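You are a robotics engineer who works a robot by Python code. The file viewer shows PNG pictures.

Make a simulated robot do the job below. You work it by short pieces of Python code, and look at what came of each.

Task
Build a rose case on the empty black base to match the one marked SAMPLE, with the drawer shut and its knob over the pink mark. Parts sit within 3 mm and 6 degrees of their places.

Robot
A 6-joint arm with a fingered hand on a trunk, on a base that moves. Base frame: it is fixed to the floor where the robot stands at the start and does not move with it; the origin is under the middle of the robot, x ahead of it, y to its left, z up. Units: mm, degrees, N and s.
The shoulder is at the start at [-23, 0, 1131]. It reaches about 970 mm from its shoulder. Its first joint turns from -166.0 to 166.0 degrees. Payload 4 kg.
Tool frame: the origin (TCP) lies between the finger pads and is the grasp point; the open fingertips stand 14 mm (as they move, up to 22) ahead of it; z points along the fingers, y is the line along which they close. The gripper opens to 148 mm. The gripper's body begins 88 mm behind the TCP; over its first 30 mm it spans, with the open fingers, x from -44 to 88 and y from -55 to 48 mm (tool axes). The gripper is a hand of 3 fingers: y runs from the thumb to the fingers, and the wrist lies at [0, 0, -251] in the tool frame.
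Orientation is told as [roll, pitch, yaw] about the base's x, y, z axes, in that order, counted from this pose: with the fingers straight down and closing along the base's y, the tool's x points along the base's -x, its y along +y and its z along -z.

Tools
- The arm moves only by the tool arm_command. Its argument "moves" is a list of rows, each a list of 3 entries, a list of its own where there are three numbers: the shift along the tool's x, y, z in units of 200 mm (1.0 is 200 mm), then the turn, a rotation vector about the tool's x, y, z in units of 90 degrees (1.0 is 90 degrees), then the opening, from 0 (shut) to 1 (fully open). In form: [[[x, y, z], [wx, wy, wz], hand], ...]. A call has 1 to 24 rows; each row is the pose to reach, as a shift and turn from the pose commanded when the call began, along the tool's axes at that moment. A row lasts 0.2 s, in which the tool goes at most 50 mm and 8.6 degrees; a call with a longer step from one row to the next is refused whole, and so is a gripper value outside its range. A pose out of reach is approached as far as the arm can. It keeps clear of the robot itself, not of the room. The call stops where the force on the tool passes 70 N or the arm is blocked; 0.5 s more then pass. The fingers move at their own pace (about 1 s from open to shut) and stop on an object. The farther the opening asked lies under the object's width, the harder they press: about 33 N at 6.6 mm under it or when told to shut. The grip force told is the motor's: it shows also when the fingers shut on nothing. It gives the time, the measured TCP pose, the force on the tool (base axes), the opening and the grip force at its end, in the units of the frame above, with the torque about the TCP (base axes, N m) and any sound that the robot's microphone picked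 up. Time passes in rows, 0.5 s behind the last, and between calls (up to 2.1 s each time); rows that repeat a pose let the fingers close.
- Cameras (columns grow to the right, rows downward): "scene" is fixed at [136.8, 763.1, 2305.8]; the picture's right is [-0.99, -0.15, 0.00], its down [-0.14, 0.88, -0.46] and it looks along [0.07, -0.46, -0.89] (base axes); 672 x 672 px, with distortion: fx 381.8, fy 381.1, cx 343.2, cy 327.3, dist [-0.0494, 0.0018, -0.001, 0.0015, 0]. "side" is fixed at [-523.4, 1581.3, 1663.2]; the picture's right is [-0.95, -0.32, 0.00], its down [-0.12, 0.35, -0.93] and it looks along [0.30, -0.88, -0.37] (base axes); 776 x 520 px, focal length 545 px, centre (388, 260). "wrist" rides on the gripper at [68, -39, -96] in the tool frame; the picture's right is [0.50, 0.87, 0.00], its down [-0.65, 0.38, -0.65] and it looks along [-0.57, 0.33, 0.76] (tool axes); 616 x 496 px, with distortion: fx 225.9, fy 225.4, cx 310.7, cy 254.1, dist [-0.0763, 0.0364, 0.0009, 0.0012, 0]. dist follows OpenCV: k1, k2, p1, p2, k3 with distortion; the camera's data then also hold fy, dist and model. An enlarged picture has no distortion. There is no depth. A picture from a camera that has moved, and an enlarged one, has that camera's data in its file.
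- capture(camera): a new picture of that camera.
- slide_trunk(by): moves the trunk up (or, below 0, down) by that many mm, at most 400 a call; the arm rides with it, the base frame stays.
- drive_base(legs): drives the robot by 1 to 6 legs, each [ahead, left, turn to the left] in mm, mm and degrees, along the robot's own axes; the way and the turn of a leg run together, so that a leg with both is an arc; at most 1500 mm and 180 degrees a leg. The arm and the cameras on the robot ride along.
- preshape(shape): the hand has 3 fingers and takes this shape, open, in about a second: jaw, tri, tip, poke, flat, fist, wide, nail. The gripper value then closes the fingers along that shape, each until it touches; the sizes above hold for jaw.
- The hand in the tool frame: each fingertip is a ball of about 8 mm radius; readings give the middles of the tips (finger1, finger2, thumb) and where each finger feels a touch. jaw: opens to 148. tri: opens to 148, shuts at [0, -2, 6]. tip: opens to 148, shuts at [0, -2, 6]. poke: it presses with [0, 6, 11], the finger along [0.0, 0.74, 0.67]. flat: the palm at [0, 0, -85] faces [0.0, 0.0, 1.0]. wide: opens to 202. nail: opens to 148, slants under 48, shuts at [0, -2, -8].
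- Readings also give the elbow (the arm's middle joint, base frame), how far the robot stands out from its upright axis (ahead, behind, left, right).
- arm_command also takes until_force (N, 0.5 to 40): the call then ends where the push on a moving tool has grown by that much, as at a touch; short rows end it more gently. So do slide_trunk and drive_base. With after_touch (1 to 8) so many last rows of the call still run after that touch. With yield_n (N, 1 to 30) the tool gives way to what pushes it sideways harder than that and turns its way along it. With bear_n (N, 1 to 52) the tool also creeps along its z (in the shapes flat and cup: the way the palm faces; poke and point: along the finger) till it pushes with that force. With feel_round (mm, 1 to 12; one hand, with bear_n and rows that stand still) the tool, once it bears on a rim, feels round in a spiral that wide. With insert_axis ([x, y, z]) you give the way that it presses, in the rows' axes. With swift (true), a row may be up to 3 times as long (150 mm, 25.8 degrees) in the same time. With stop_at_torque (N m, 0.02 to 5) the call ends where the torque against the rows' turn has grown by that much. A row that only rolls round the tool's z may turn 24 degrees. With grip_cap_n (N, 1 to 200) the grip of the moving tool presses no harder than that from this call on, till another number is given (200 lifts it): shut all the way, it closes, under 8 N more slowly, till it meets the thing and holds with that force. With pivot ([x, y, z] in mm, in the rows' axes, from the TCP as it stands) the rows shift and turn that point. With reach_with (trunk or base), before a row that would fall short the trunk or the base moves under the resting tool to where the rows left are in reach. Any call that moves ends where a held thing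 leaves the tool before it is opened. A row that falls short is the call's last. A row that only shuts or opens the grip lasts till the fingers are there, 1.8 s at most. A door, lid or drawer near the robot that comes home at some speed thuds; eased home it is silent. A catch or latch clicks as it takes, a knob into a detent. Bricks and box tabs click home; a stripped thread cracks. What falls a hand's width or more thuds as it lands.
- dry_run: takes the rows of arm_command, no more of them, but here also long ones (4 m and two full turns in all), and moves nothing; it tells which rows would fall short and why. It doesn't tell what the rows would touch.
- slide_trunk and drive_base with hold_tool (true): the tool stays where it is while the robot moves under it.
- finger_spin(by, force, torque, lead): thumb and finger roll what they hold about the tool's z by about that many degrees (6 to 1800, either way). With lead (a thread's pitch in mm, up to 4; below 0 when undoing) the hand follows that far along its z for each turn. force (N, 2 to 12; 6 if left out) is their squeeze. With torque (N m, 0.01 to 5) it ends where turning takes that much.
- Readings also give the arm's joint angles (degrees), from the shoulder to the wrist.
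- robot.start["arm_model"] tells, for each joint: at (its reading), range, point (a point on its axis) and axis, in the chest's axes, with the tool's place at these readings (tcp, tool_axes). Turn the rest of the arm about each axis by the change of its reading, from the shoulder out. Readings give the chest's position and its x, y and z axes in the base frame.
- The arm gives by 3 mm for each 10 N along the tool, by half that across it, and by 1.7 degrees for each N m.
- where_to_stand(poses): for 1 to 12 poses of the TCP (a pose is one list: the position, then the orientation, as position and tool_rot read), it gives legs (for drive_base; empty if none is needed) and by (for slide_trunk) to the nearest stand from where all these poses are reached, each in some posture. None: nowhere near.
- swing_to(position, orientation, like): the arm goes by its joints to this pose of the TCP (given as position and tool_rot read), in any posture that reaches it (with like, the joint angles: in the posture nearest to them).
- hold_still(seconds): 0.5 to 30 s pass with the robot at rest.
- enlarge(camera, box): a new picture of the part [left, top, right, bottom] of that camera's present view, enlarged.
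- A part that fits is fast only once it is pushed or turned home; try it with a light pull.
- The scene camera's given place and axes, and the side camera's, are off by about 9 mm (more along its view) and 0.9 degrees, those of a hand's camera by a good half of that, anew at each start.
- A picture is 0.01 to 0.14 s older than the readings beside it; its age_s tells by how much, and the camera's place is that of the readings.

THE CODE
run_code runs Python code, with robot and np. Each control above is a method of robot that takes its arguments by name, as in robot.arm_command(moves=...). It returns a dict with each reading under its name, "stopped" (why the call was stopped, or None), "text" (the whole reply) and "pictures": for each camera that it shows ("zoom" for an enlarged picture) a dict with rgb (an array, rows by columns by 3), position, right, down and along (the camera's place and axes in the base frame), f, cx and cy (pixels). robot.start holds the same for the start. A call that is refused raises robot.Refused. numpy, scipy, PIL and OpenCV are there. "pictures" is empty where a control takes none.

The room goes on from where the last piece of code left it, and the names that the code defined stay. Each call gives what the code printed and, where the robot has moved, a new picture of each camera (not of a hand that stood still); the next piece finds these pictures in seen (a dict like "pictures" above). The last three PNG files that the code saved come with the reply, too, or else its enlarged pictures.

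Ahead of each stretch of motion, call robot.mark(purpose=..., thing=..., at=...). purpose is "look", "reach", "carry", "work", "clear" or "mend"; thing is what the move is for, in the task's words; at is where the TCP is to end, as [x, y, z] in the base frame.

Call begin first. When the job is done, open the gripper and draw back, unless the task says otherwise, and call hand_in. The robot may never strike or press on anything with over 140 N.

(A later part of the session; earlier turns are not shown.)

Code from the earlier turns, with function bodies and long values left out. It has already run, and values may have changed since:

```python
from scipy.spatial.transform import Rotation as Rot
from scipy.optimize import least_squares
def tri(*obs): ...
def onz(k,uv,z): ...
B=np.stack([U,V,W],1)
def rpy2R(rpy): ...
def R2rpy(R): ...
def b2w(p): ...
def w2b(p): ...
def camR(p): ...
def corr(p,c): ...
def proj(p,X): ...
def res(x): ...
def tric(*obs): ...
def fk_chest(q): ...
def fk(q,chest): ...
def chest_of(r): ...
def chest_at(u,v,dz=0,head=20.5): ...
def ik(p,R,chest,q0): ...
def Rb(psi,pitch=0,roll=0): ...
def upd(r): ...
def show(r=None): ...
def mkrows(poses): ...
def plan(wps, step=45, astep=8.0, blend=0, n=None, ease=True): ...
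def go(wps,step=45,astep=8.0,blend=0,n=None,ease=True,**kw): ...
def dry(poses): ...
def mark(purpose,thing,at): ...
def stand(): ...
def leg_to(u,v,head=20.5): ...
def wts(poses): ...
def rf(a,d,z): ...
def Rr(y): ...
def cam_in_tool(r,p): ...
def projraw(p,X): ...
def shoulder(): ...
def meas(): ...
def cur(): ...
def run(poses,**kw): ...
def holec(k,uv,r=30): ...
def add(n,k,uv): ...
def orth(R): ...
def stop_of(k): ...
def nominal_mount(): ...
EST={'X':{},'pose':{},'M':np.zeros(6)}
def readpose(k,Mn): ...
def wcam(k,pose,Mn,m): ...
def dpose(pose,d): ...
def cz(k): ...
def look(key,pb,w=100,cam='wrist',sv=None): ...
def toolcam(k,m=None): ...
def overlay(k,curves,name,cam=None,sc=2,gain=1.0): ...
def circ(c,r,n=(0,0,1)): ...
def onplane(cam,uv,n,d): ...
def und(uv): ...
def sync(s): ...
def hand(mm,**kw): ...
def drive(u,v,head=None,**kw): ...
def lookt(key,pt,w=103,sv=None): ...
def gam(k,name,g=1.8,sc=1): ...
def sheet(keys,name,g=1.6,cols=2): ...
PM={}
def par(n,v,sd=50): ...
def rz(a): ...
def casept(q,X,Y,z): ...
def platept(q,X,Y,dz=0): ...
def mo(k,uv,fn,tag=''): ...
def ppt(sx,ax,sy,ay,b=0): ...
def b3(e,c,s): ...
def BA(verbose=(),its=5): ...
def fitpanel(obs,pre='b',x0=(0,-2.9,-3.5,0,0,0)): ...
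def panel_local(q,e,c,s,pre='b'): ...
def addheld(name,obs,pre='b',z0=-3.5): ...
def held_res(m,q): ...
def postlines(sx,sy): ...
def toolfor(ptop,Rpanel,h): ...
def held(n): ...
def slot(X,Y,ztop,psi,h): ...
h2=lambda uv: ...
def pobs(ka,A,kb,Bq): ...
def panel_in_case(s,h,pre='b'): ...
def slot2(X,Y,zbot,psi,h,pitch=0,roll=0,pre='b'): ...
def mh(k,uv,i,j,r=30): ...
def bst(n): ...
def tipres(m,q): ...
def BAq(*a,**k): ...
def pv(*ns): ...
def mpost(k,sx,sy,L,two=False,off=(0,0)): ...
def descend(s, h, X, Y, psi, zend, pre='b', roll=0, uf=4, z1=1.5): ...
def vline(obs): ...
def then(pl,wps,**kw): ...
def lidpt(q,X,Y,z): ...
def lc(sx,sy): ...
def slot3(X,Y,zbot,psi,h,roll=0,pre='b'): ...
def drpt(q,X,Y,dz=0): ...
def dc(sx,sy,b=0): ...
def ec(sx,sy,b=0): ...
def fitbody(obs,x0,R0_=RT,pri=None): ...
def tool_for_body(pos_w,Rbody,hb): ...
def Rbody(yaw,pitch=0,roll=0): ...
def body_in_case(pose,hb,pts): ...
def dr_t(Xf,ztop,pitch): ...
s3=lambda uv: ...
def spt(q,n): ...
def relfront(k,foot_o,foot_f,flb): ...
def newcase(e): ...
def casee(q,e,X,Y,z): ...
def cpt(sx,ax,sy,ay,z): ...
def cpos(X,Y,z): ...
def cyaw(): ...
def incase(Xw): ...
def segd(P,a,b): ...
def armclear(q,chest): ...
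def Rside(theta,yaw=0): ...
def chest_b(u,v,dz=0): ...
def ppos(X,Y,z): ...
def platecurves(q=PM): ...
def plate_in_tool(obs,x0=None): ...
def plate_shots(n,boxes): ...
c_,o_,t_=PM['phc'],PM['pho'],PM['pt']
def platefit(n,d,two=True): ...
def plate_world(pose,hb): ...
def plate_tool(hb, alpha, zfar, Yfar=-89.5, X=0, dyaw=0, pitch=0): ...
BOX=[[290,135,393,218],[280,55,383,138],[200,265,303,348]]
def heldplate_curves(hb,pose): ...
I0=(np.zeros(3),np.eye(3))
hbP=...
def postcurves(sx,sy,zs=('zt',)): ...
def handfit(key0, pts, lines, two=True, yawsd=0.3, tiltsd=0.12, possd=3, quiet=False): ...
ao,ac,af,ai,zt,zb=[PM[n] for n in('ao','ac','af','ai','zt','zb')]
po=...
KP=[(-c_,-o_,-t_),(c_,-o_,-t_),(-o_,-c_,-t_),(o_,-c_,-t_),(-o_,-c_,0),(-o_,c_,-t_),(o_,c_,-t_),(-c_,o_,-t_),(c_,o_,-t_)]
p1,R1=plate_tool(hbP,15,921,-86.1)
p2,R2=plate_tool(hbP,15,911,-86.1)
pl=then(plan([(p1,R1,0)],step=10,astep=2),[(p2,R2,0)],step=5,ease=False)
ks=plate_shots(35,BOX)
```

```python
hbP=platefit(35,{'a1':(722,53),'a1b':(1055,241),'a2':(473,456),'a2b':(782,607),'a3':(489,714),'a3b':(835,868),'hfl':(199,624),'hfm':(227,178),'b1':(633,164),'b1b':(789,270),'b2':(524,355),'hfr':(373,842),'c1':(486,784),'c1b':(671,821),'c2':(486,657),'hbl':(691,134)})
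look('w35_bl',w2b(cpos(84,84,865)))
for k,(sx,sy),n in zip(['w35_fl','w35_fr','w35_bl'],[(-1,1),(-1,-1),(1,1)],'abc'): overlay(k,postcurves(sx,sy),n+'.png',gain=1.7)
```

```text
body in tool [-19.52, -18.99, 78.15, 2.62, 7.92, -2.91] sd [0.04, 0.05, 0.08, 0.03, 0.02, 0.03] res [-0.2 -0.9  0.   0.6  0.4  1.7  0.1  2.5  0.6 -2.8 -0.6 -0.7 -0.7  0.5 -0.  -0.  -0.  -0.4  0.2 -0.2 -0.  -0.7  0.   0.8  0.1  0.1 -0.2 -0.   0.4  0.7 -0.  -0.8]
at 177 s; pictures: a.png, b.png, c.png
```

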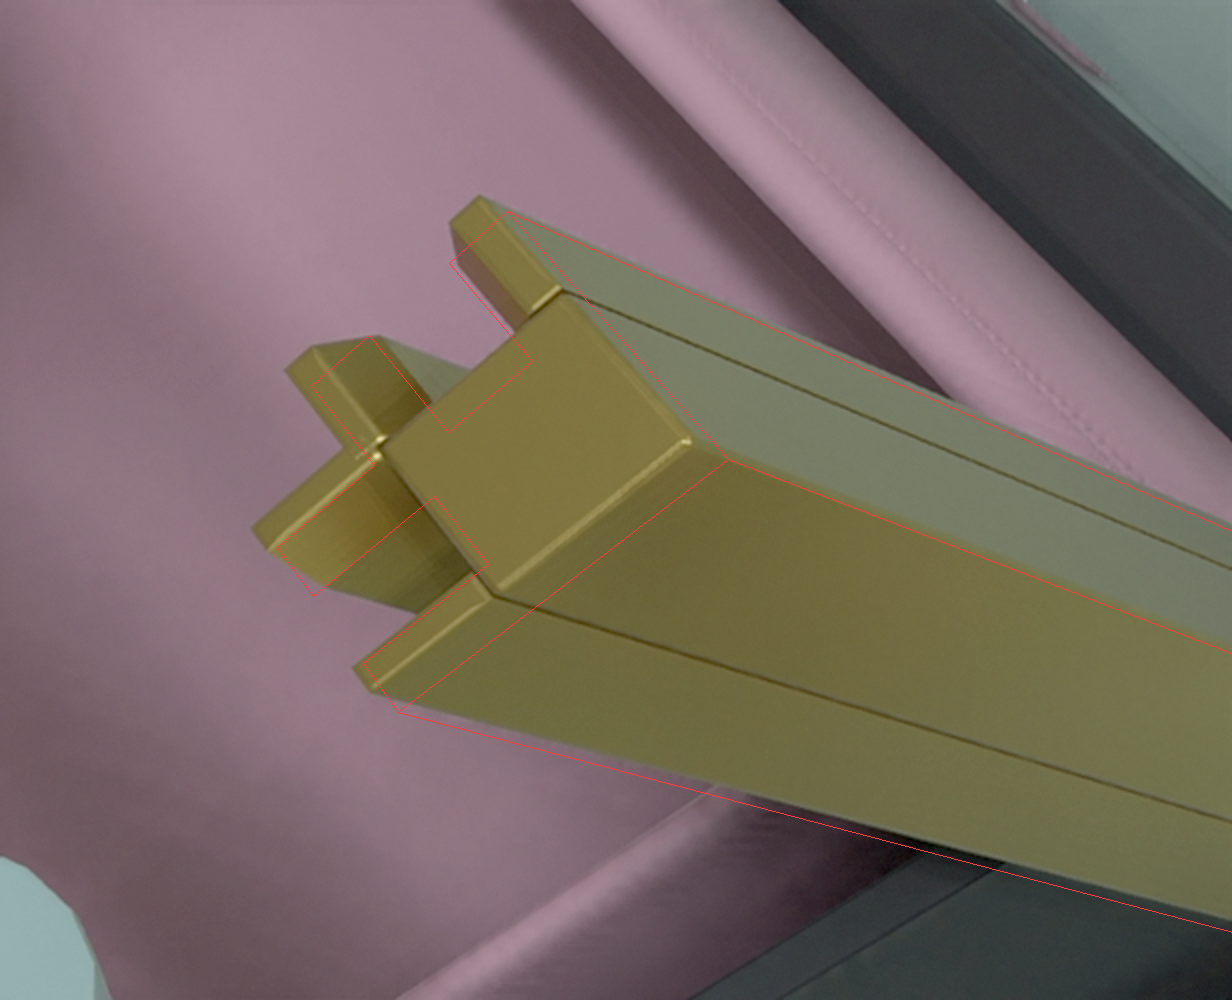

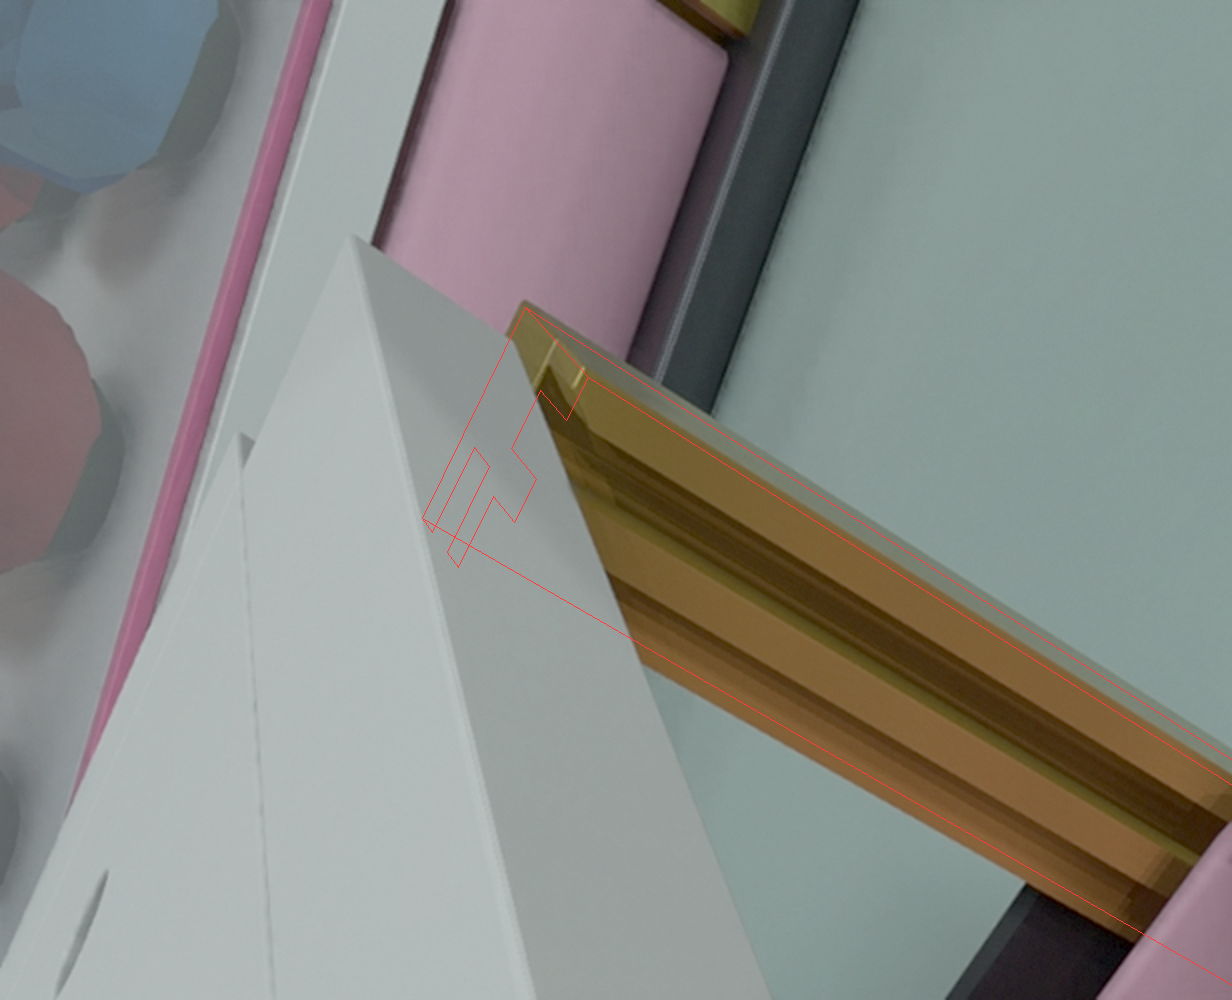

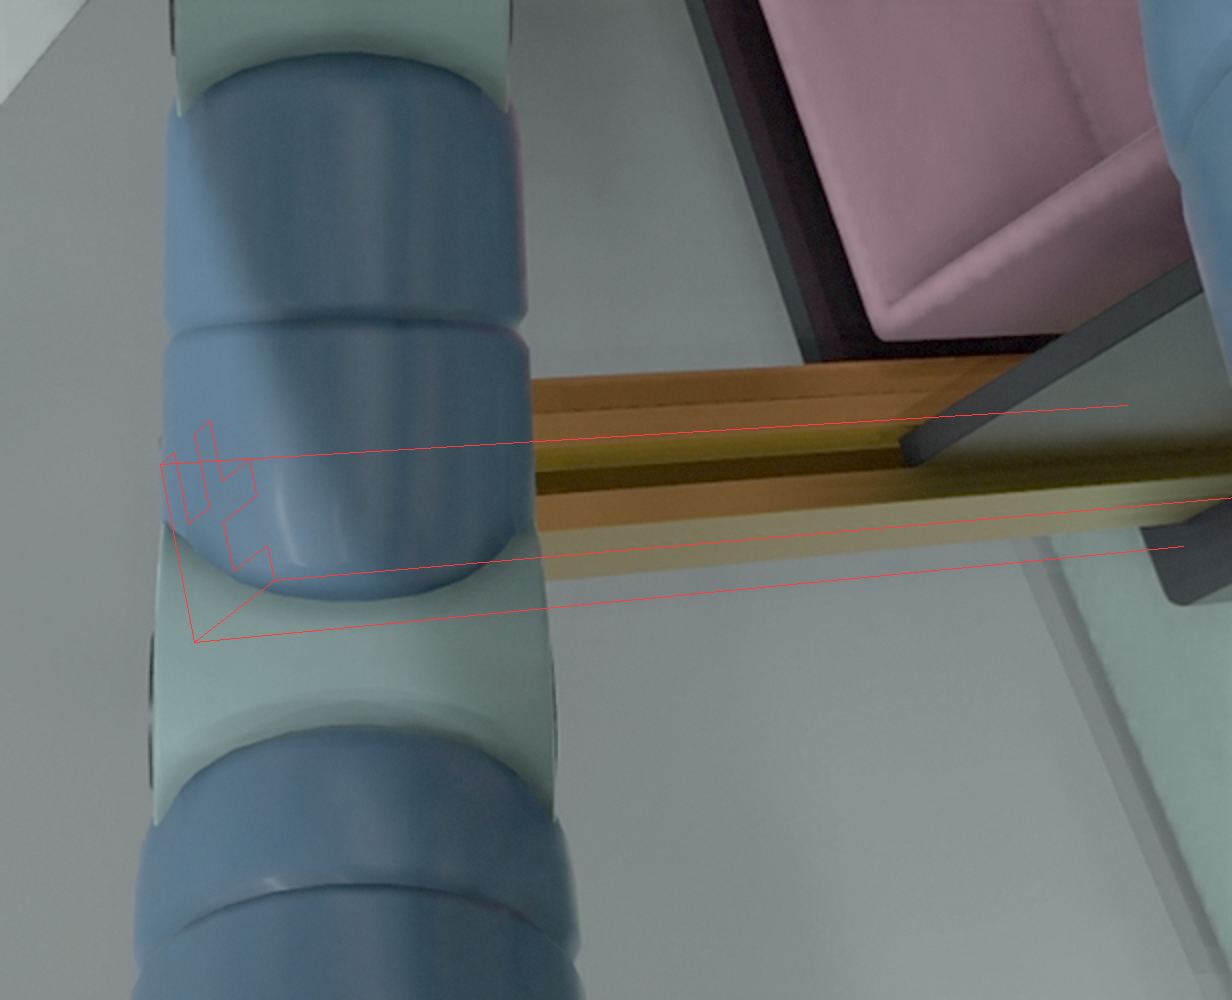

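```python
po=handfit('w35_fl',[('w35_fl',(692,441),(-ao,ao,zt)),('w35_fl',(372,693),(-af,ao,zt)),('w35_fl',(480,194),(-ao,af,zt)),('w35_fl',(285,369),(-ai,af,zt)),('w35_fl',(250,528),(-af,ai,zt)),('w35_fr',(523,298),(-ao,-ao,zt))],
 [('w35_fl',(1232,921),(-af,ao)),('w35_fl',(1232,524),(-ao,af)),('w35_fr',(1232,761),(-ao,-ao)),('w35_bl',(560,580),(ao,ao)),('w35_bl',(1130,528),(ao,ao)),('w35_bl',(560,528),(af,ao)),('w35_bl',(1200,478),(af,ao)),('w35_bl',(560,379),(ai,af))])
body_in_case(po,hbP,KP)
look('s_p35',w2b(cpos(0,-84,910)),w=56,cam='scene');overlay('s_p35',heldplate_curves(hbP,po)[:1]+postcurves(1,-1)+postcurves(-1,-1),'a.png',gain=1.3);gam('s_p35','b.png',1.3,2)
```

```text
hand vs reading [-0.33, 1.94, 0.3, 0.03, -0.02, 0.2] sd [0.09, 0.11, 0.19, 0.06, 0.08, 0.04] 
 res [ 0.5 -0.7 -1.  -1.2 -0.8  0.9  0.6 -0.2  1.   0.1 -0.6  0.7  0.   1.9 -2.8  0.4 -0.   0.9 -0.2 -0.3]
   [-75.0, -91.0, -13.0] [-74.8, -86.7, 910.2]
   [75.0, -91.0, -13.0] [75.6, -86.8, 910.1]
   [-91.0, -75.0, -13.0] [-90.5, -71.5, 914.4]
   [91.0, -75.0, -13.0] [91.3, -71.6, 914.3]
   [-91.0, -75.0, 0.0] [-90.5, -75.0, 927.4]
   [-91.0, 75.0, -13.0] [-90.4, 73.5, 954.2]
   [91.0, 75.0, -13.0] [91.5, 73.4, 954.1]
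   [-75.0, 91.0, -13.0] [-74.6, 88.7, 958.4]
   [75.0, 91.0, -13.0] [75.7, 88.6, 958.3]
at 177 s; pictures: a.png, b.png
```

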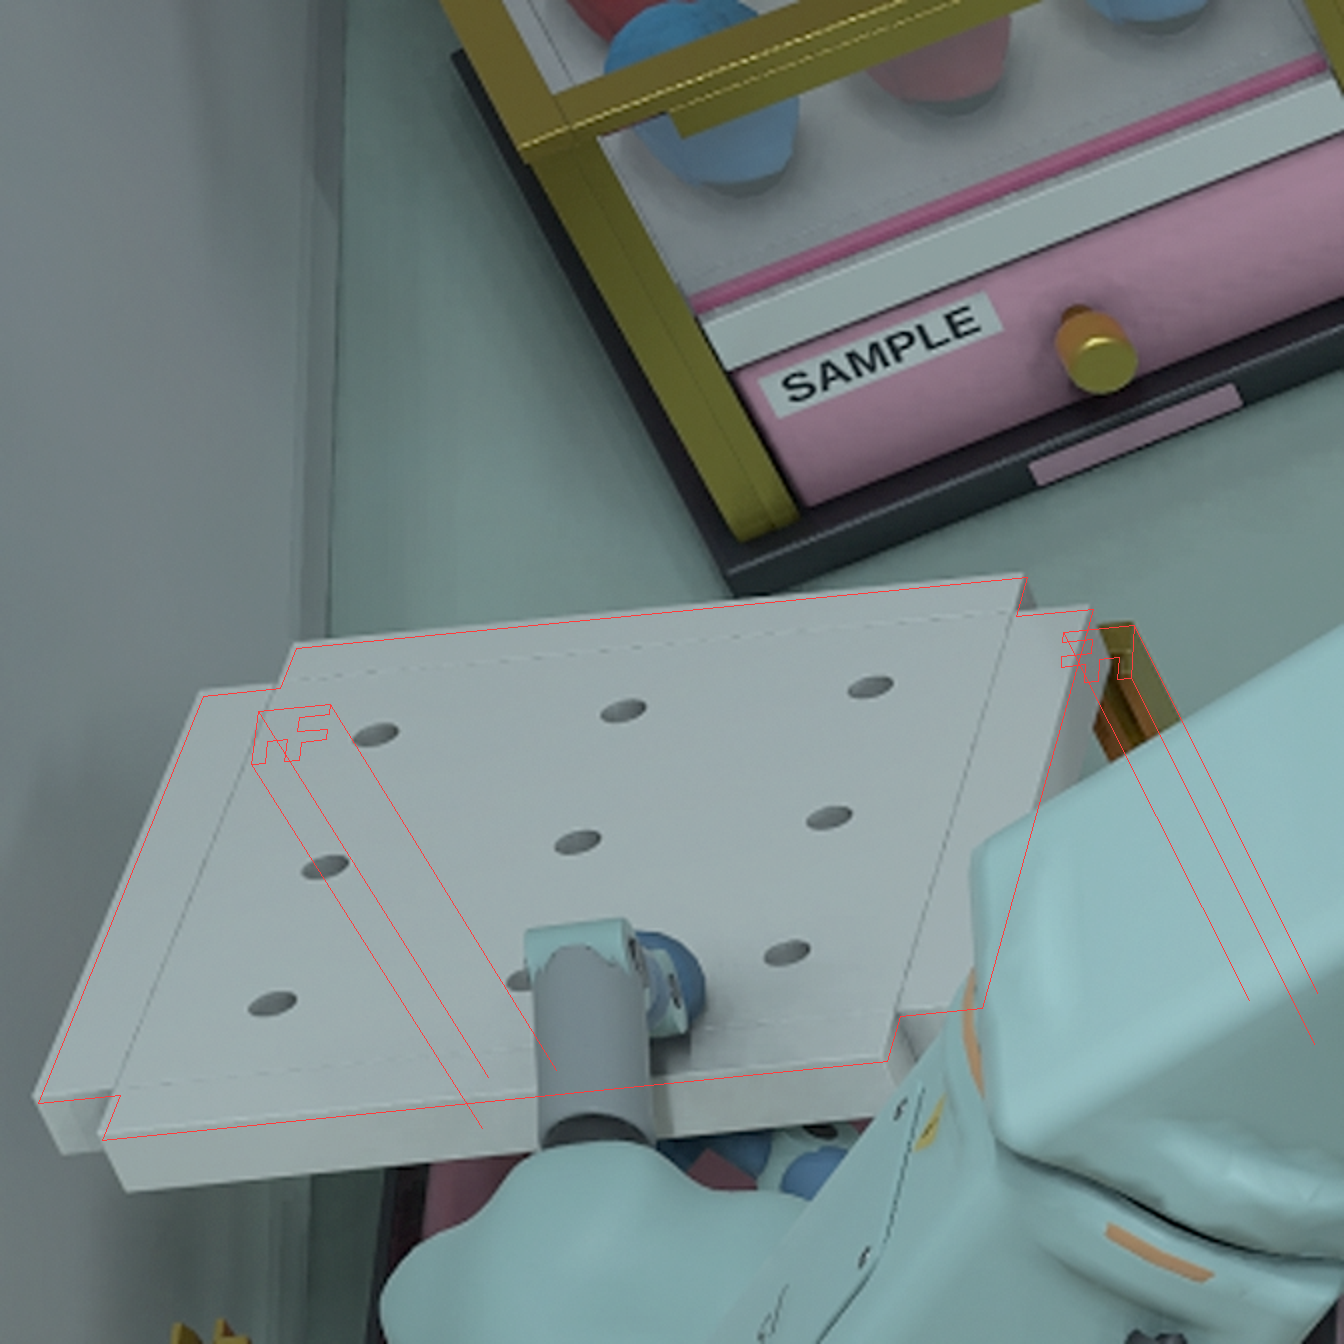

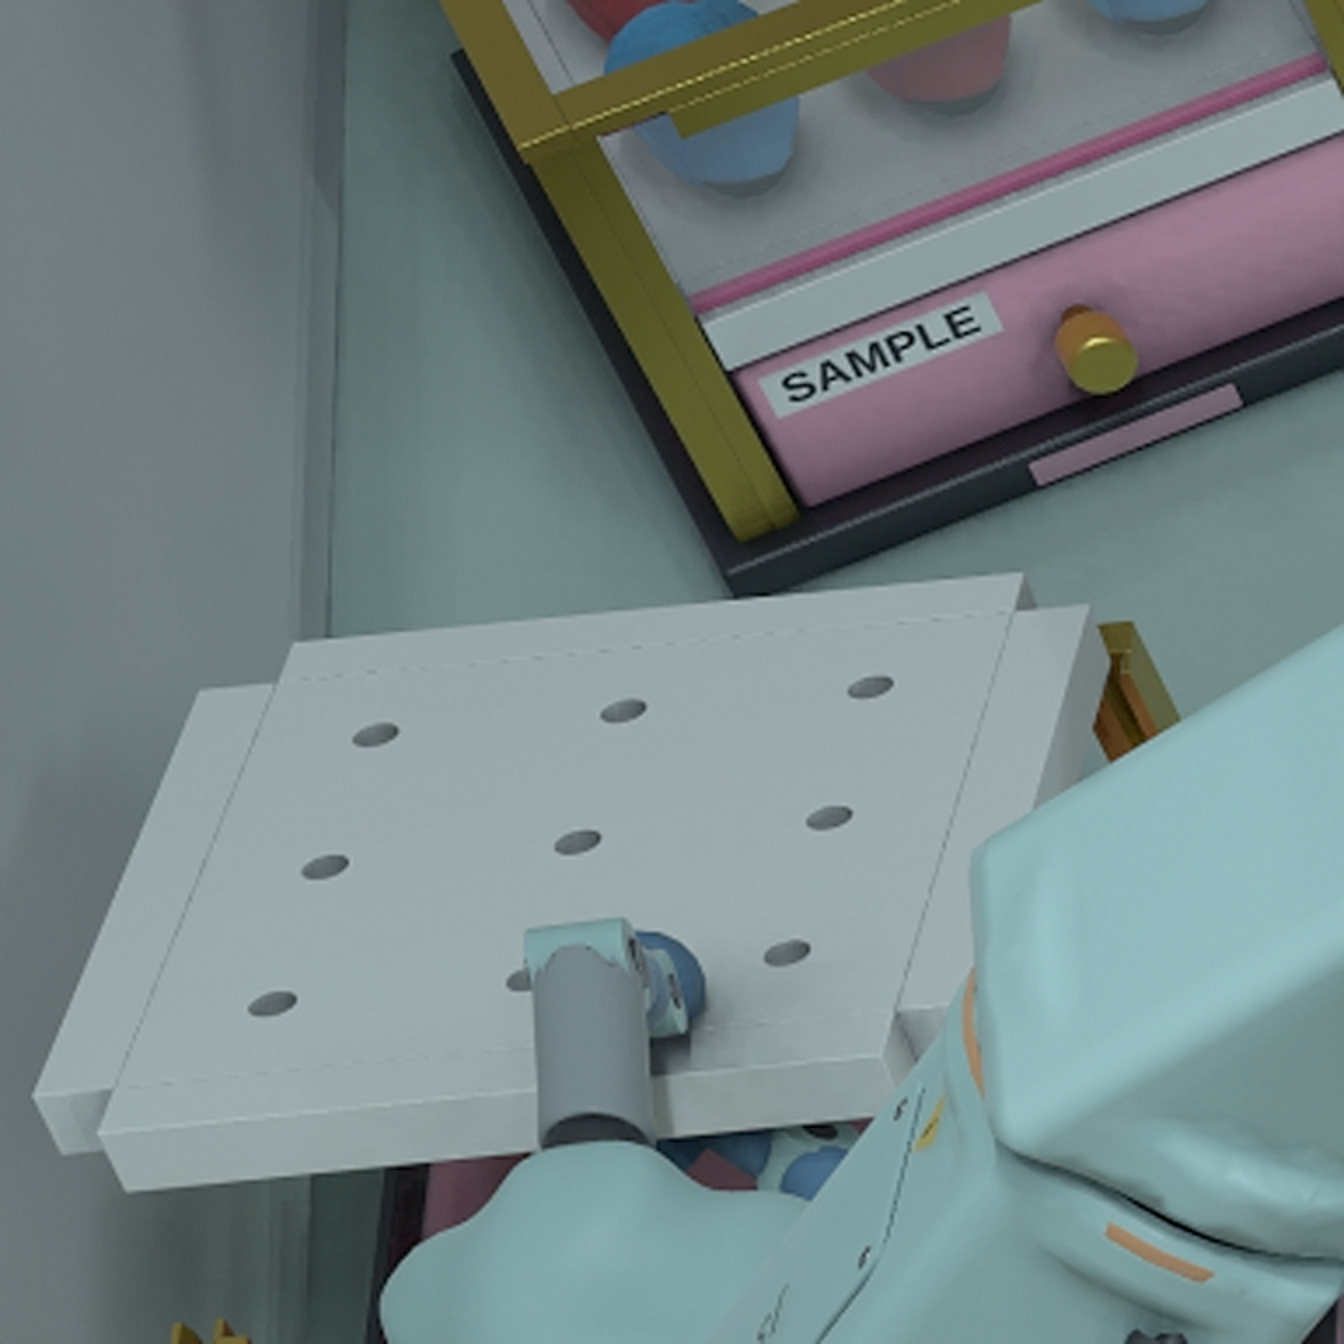

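```python
sync('w35');p,R=cur();pb=w2b(p)
cd=lambda dX,dY,dz:rz(cyaw())@np.array([dX,dY,dz],float)
r=go([(pb+cd(-0.2,0.3,-3),R,0),(pb+cd(-0.2,0.3,-22),R,0)],step=6,until_force=3)
def plate_check(n):
    ks=plate_shots(n,BOX)
    for k,nn in zip(ks,'abc'): overlay(k,heldplate_curves(hbP,I0),nn+'.png',cam=toolcam(k),gain=1.3)
plate_check(36)
```

```text
t 178.8 stop None | bench [ 928.4 -643.7  928.3] rpy [-72.3, -5.0, 2.5] | F [ 0.1 -0.  -1.2] T [0.13, 0.03, 0.0] | grip 16.4 32.9 | q [148.2, 74.6, 0.0, 69.0, -77.3, 72.3, -39.7]
    {'touch': [None, None, [0.3, -17.0, 4.9]], "joints allow a turn about the tool's z of": [210.0, -130.0], 'stops so far': 1}
   meas-cmd [ 0.9 -1.9 -0.8] [0.02, 0.01, -0.19]
at 179 s; pictures: scene, wrist, side, a.png, b.png, c.png
```

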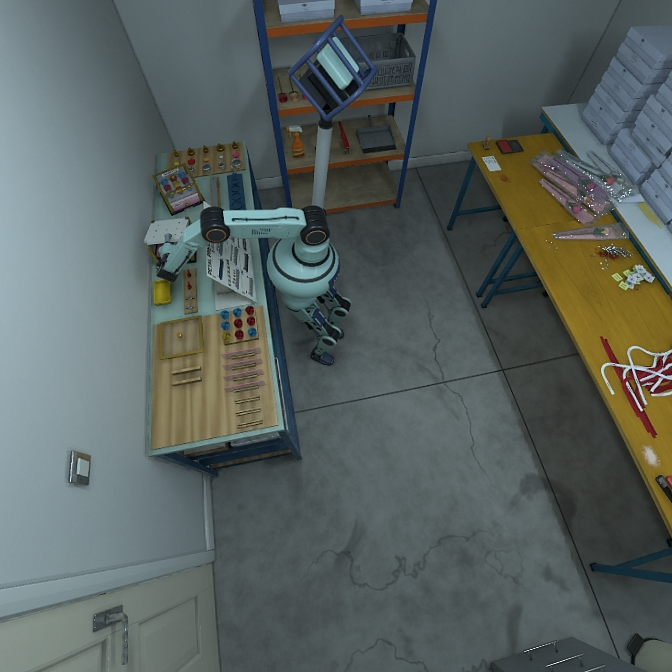

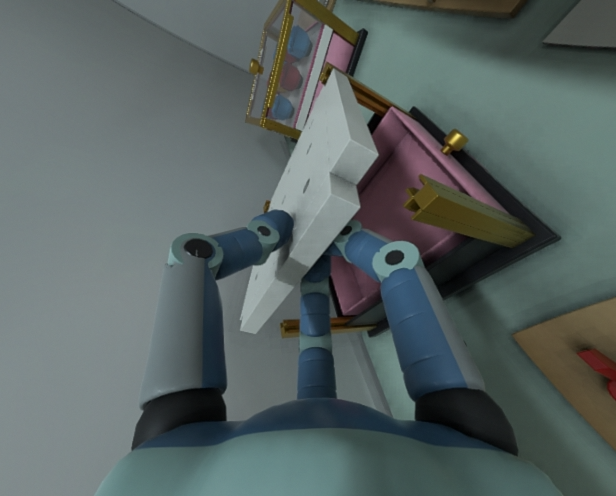

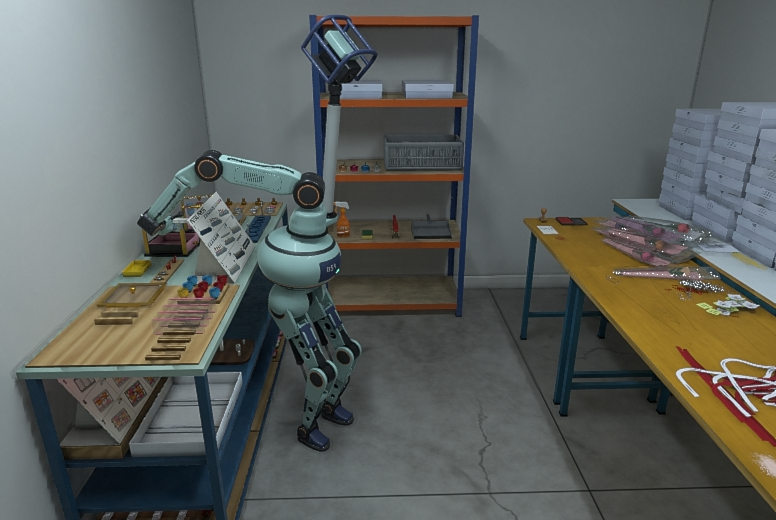

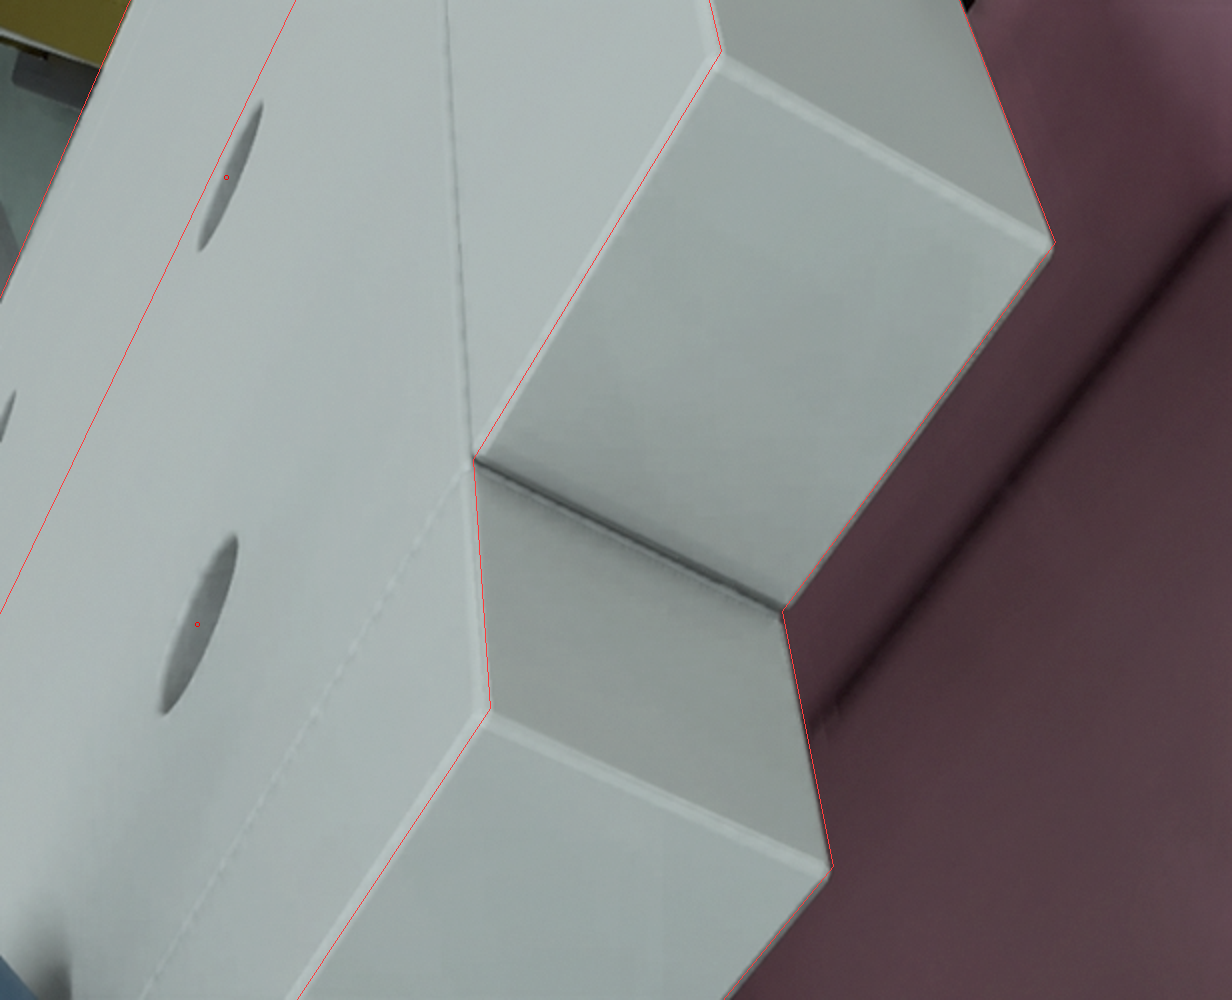

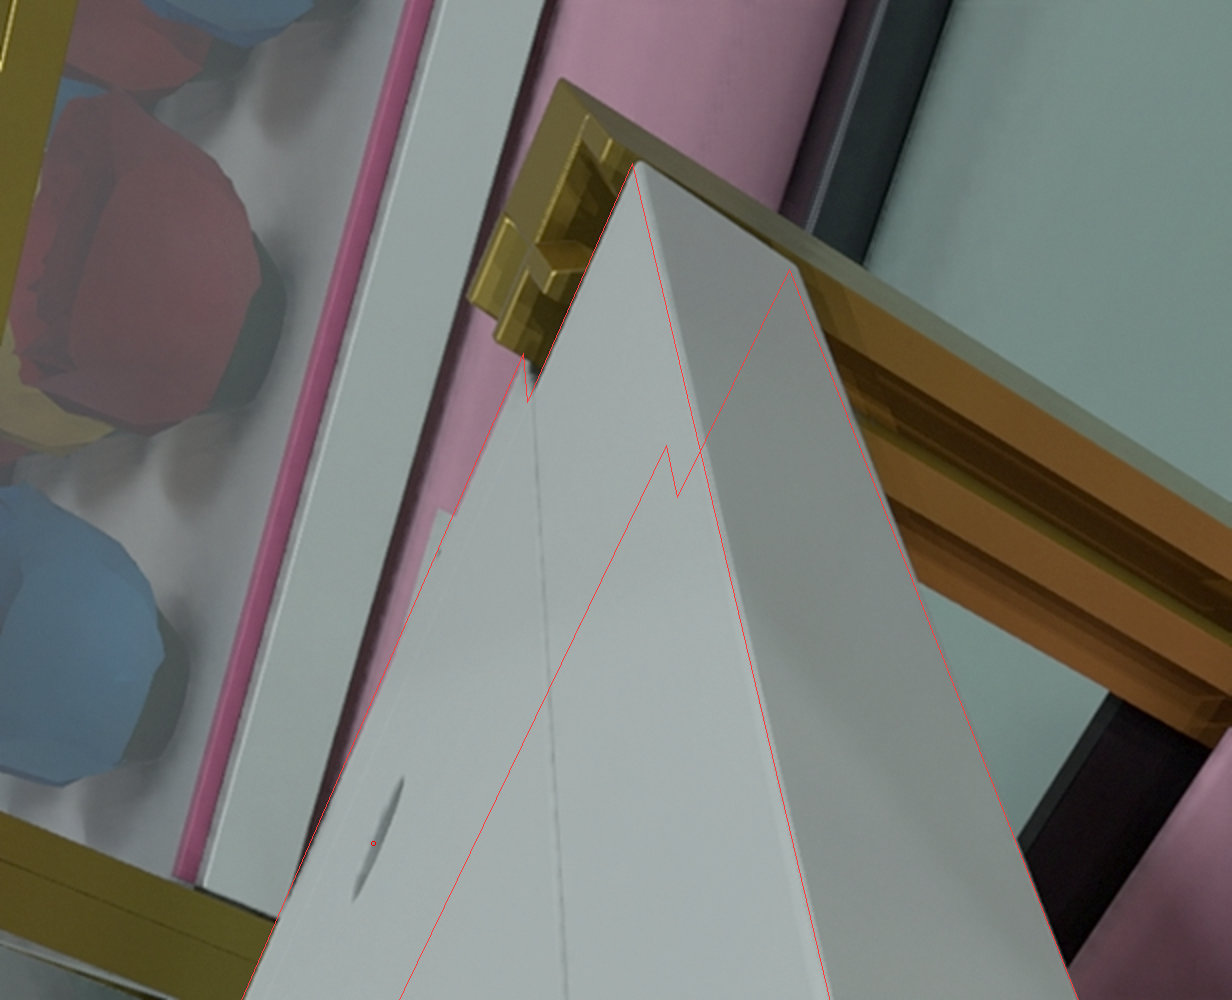

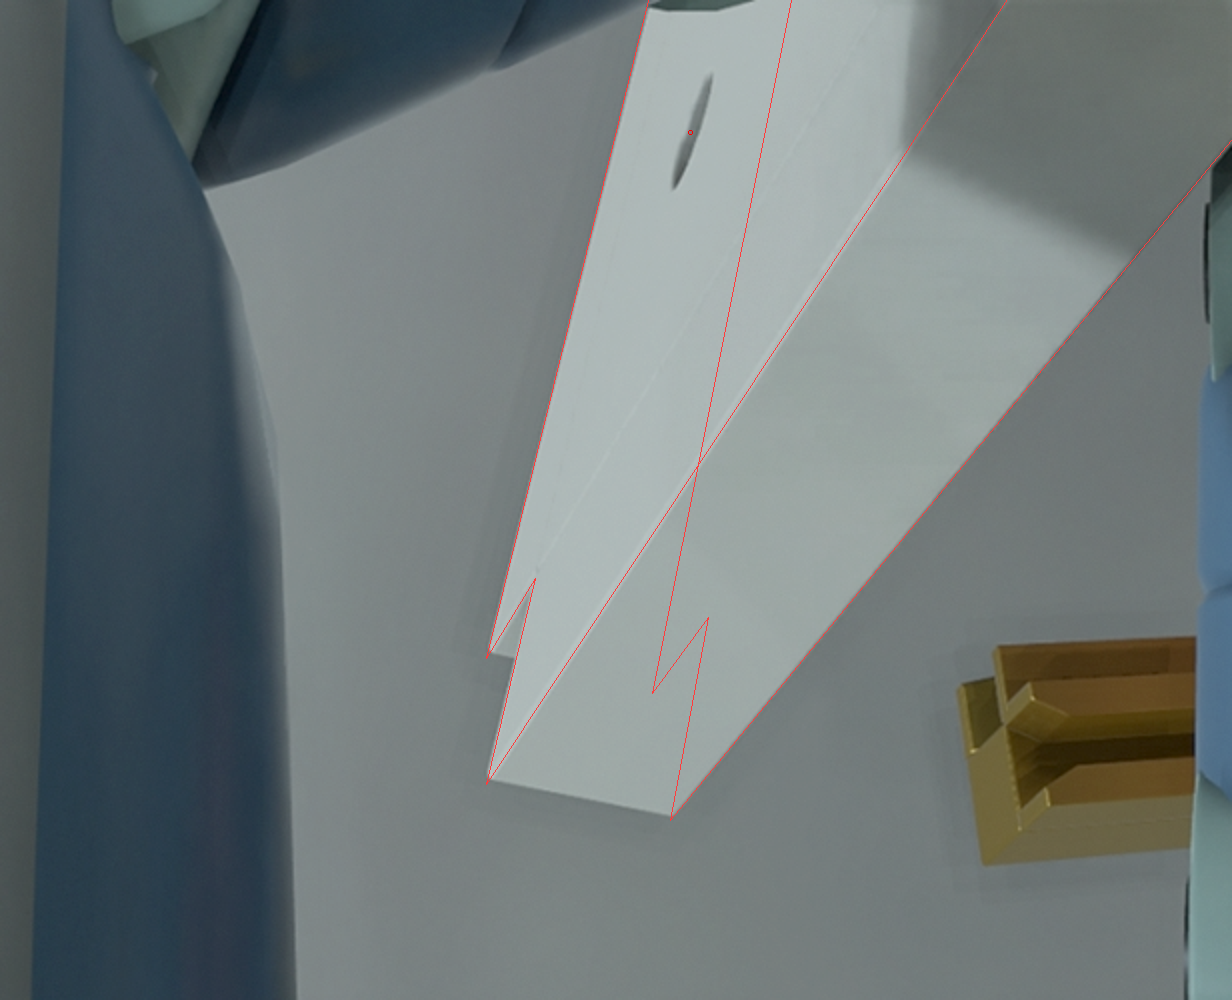

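```python
hbP=platefit(36,{'a1':(721,54),'a1b':(1055,242),'a2':(471,457),'a2b':(781,609),'a3':(486,715),'a3b':(833,870),'hfl':(200,624),'hfm':(230,176),'b1':(639,160),'b1b':(795,266),'hfr':(378,839),'c1':(488,779),'c1b':(672,817),'c2':(488,653),'hbl':(693,131)})
look('w36_fl',w2b(cpos(-84,84,897)));gam('w36_fl','a.png',1.7,2)
look('w36_br',w2b(cpos(84,-84,900)));gam('w36_br','b.png',1.7,2)
```

```text
body in tool [-19.28, -18.85, 78.25, 2.5, 8.09, -2.94] sd [0.05, 0.05, 0.08, 0.03, 0.02, 0.03] res [-0.4 -0.9 -0.2  0.8  0.8  1.7  0.2  2.   0.6 -2.4 -0.7 -0.6 -0.7  0.1  0.1 -0.  -0.  -0.7  0.3 -0.4 -0.2  0.8 -0.1  0.4 -0.1 -0.   0.5  0.5  0.1 -0.8]
at 179 s; pictures: a.png, b.png
```

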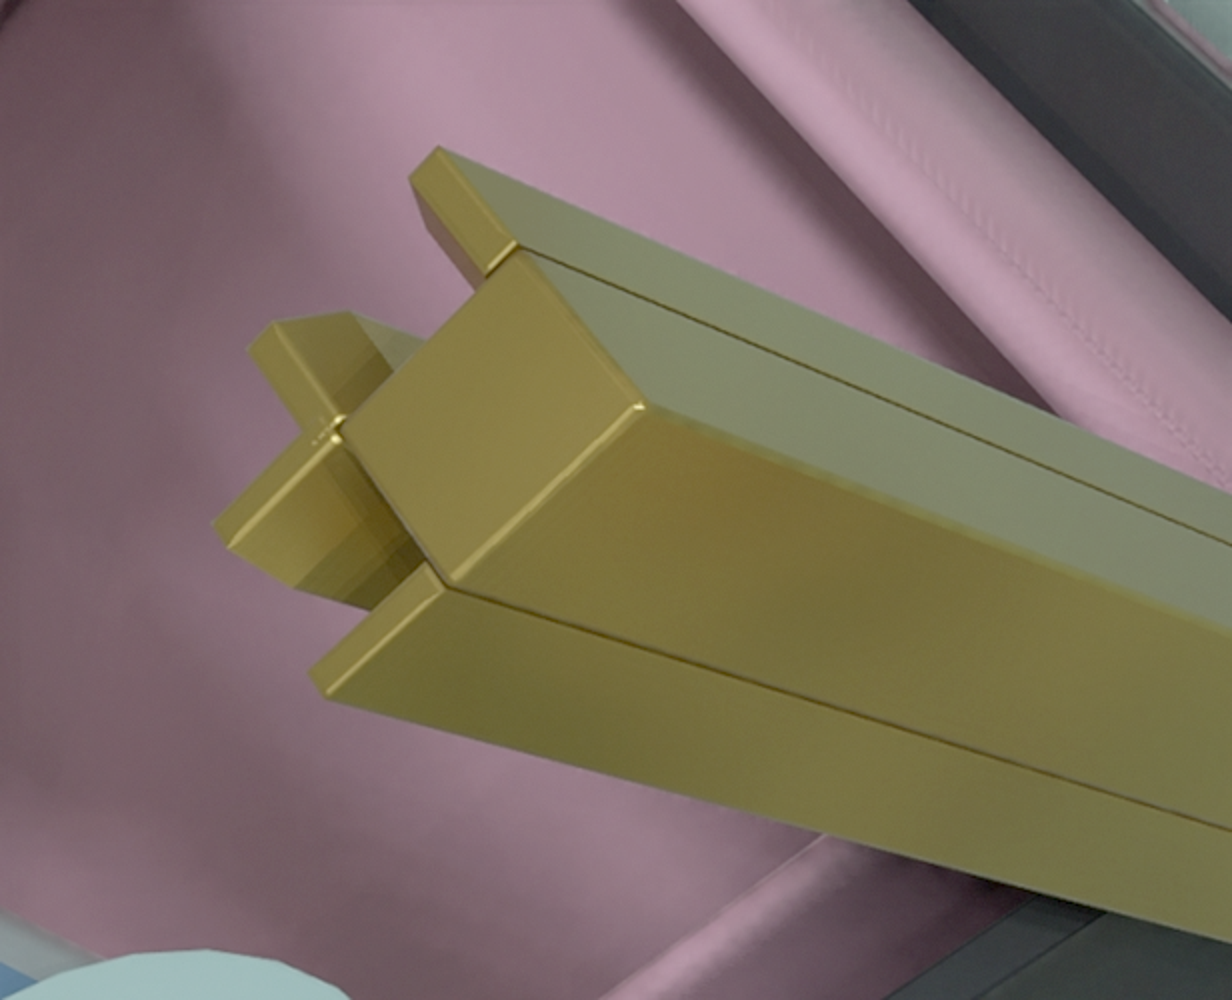

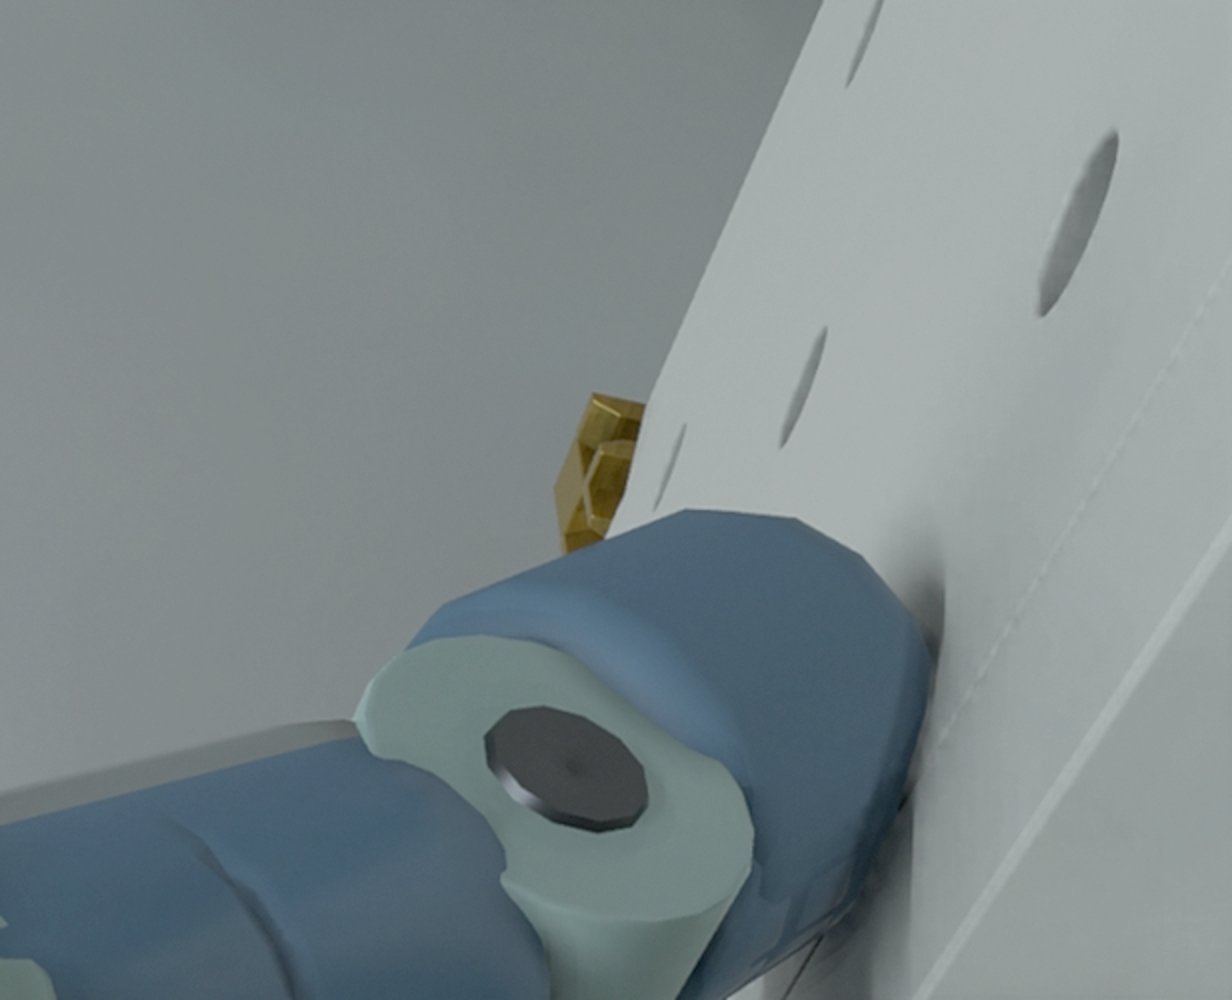

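```python
po=handfit('w36_fl',[('w36_fl',(645,405),(-ao,ao,zt)),('w36_fl',(326,698),(-af,ao,zt)),('w36_fl',(440,145),(-ao,af,zt)),('w36_fl',(247,351),(-ai,af,zt)),('w36_fl',(211,523),(-af,ai,zt)),
  ('w36_b',(561,76),(-ao,-ao,zt)),('w36_b',(465,298),(-af,-ao,zt)),('w36_c',(983,866),(ao,ao,zt)),('w36_c',(957,685),(ao,af,zt)),('w36_c',(993,646),(ai,af,zt)),('w36_br',(593,392),(af,-ao,zt)),('w36_br',(554,488),(ao,-ao,zt))],
 [('w36_fl',(1232,944),(-af,ao)),('w36_fl',(1232,495),(-ao,af)),('w36_b',(1232,494),(-ao,-ao))])
body_in_case(po,hbP,KP)
```

```text
hand vs reading [-0.66, 3.22, -0.51, -0.04, -0.15, 0.22] sd [0.06, 0.11, 0.13, 0.05, 0.05, 0.03] 
 res [ 0.   0.  -0.7 -0.4 -1.2  1.3  0.8 -1.6  1.1  0.6 -0.2 -0.8  1.8 -1.4 -1.  -0.  -0.5  2.1  2.3 -0.3  0.1  0.1 -0.3 -0.1 -1.3  0.8  3.5]
   [-75.0, -91.0, -13.0] [-75.2, -85.2, 887.6]
   [75.0, -91.0, -13.0] [75.1, -85.5, 887.6]
   [-91.0, -75.0, -13.0] [-90.9, -69.9, 891.8]
   [91.0, -75.0, -13.0] [90.9, -70.4, 891.8]
   [-91.0, -75.0, 0.0] [-90.9, -73.5, 904.7]
   [-91.0, 75.0, -13.0] [-90.6, 74.9, 931.8]
   [91.0, 75.0, -13.0] [91.3, 74.5, 931.8]
   [-75.0, 91.0, -13.0] [-74.8, 90.1, 936.0]
   [75.0, 91.0, -13.0] [75.5, 89.7, 936.0]
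at 179 s; pictures: none, as the robot has not moved
```

```python
sync('w36');p,R=cur();pb=w2b(p)
r=go([(pb+cd(-0.3,-1.0,-12),R,0),(pb+cd(-0.3,-1.3,-46),R,0)],step=6,until_force=3)
ks=plate_shots(37,BOX)
for k,nn in zip(ks,'abc'): overlay(k,heldplate_curves(hbP,I0),nn+'.png',cam=toolcam(k),gain=1.3)
print(armclear(np.array(r['joint angles']),chest_of(r)))
```

```text
t 181.1 stop stopped in row 8: the force on the tool changed by as much as was asked; the commanded pose now lies on the row's line, as far along as the tool got | bench [ 928.1 -643.4  897.7] rpy [-72.3, -4.9, 2.6] | F [ 0.1 -0.4 -2.1] T [0.12, 0.02, -0.02] | grip 16.3 32.5 | q [148.1, 78.3, 0.0, 66.9, -77.7, 72.0, -38.0]
    {'touch': [None, None, [0.4, -18.5, 5.8]], "joints allow a turn about the tool's z of": [210.0, -130.0], 'stops so far': 1, 'stopped in row 8': "the force on the tool changed by as much as was asked; the commanded pose now lies on the row's line, as far along as the tool got"}
{'fore': 39, 'elb': 51, 'up': 131, 'hand': 131, 'wr': [911.0, -406.0, 974.0]}
at 181 s; pictures: scene, wrist, side, a.png, b.png, c.png
```

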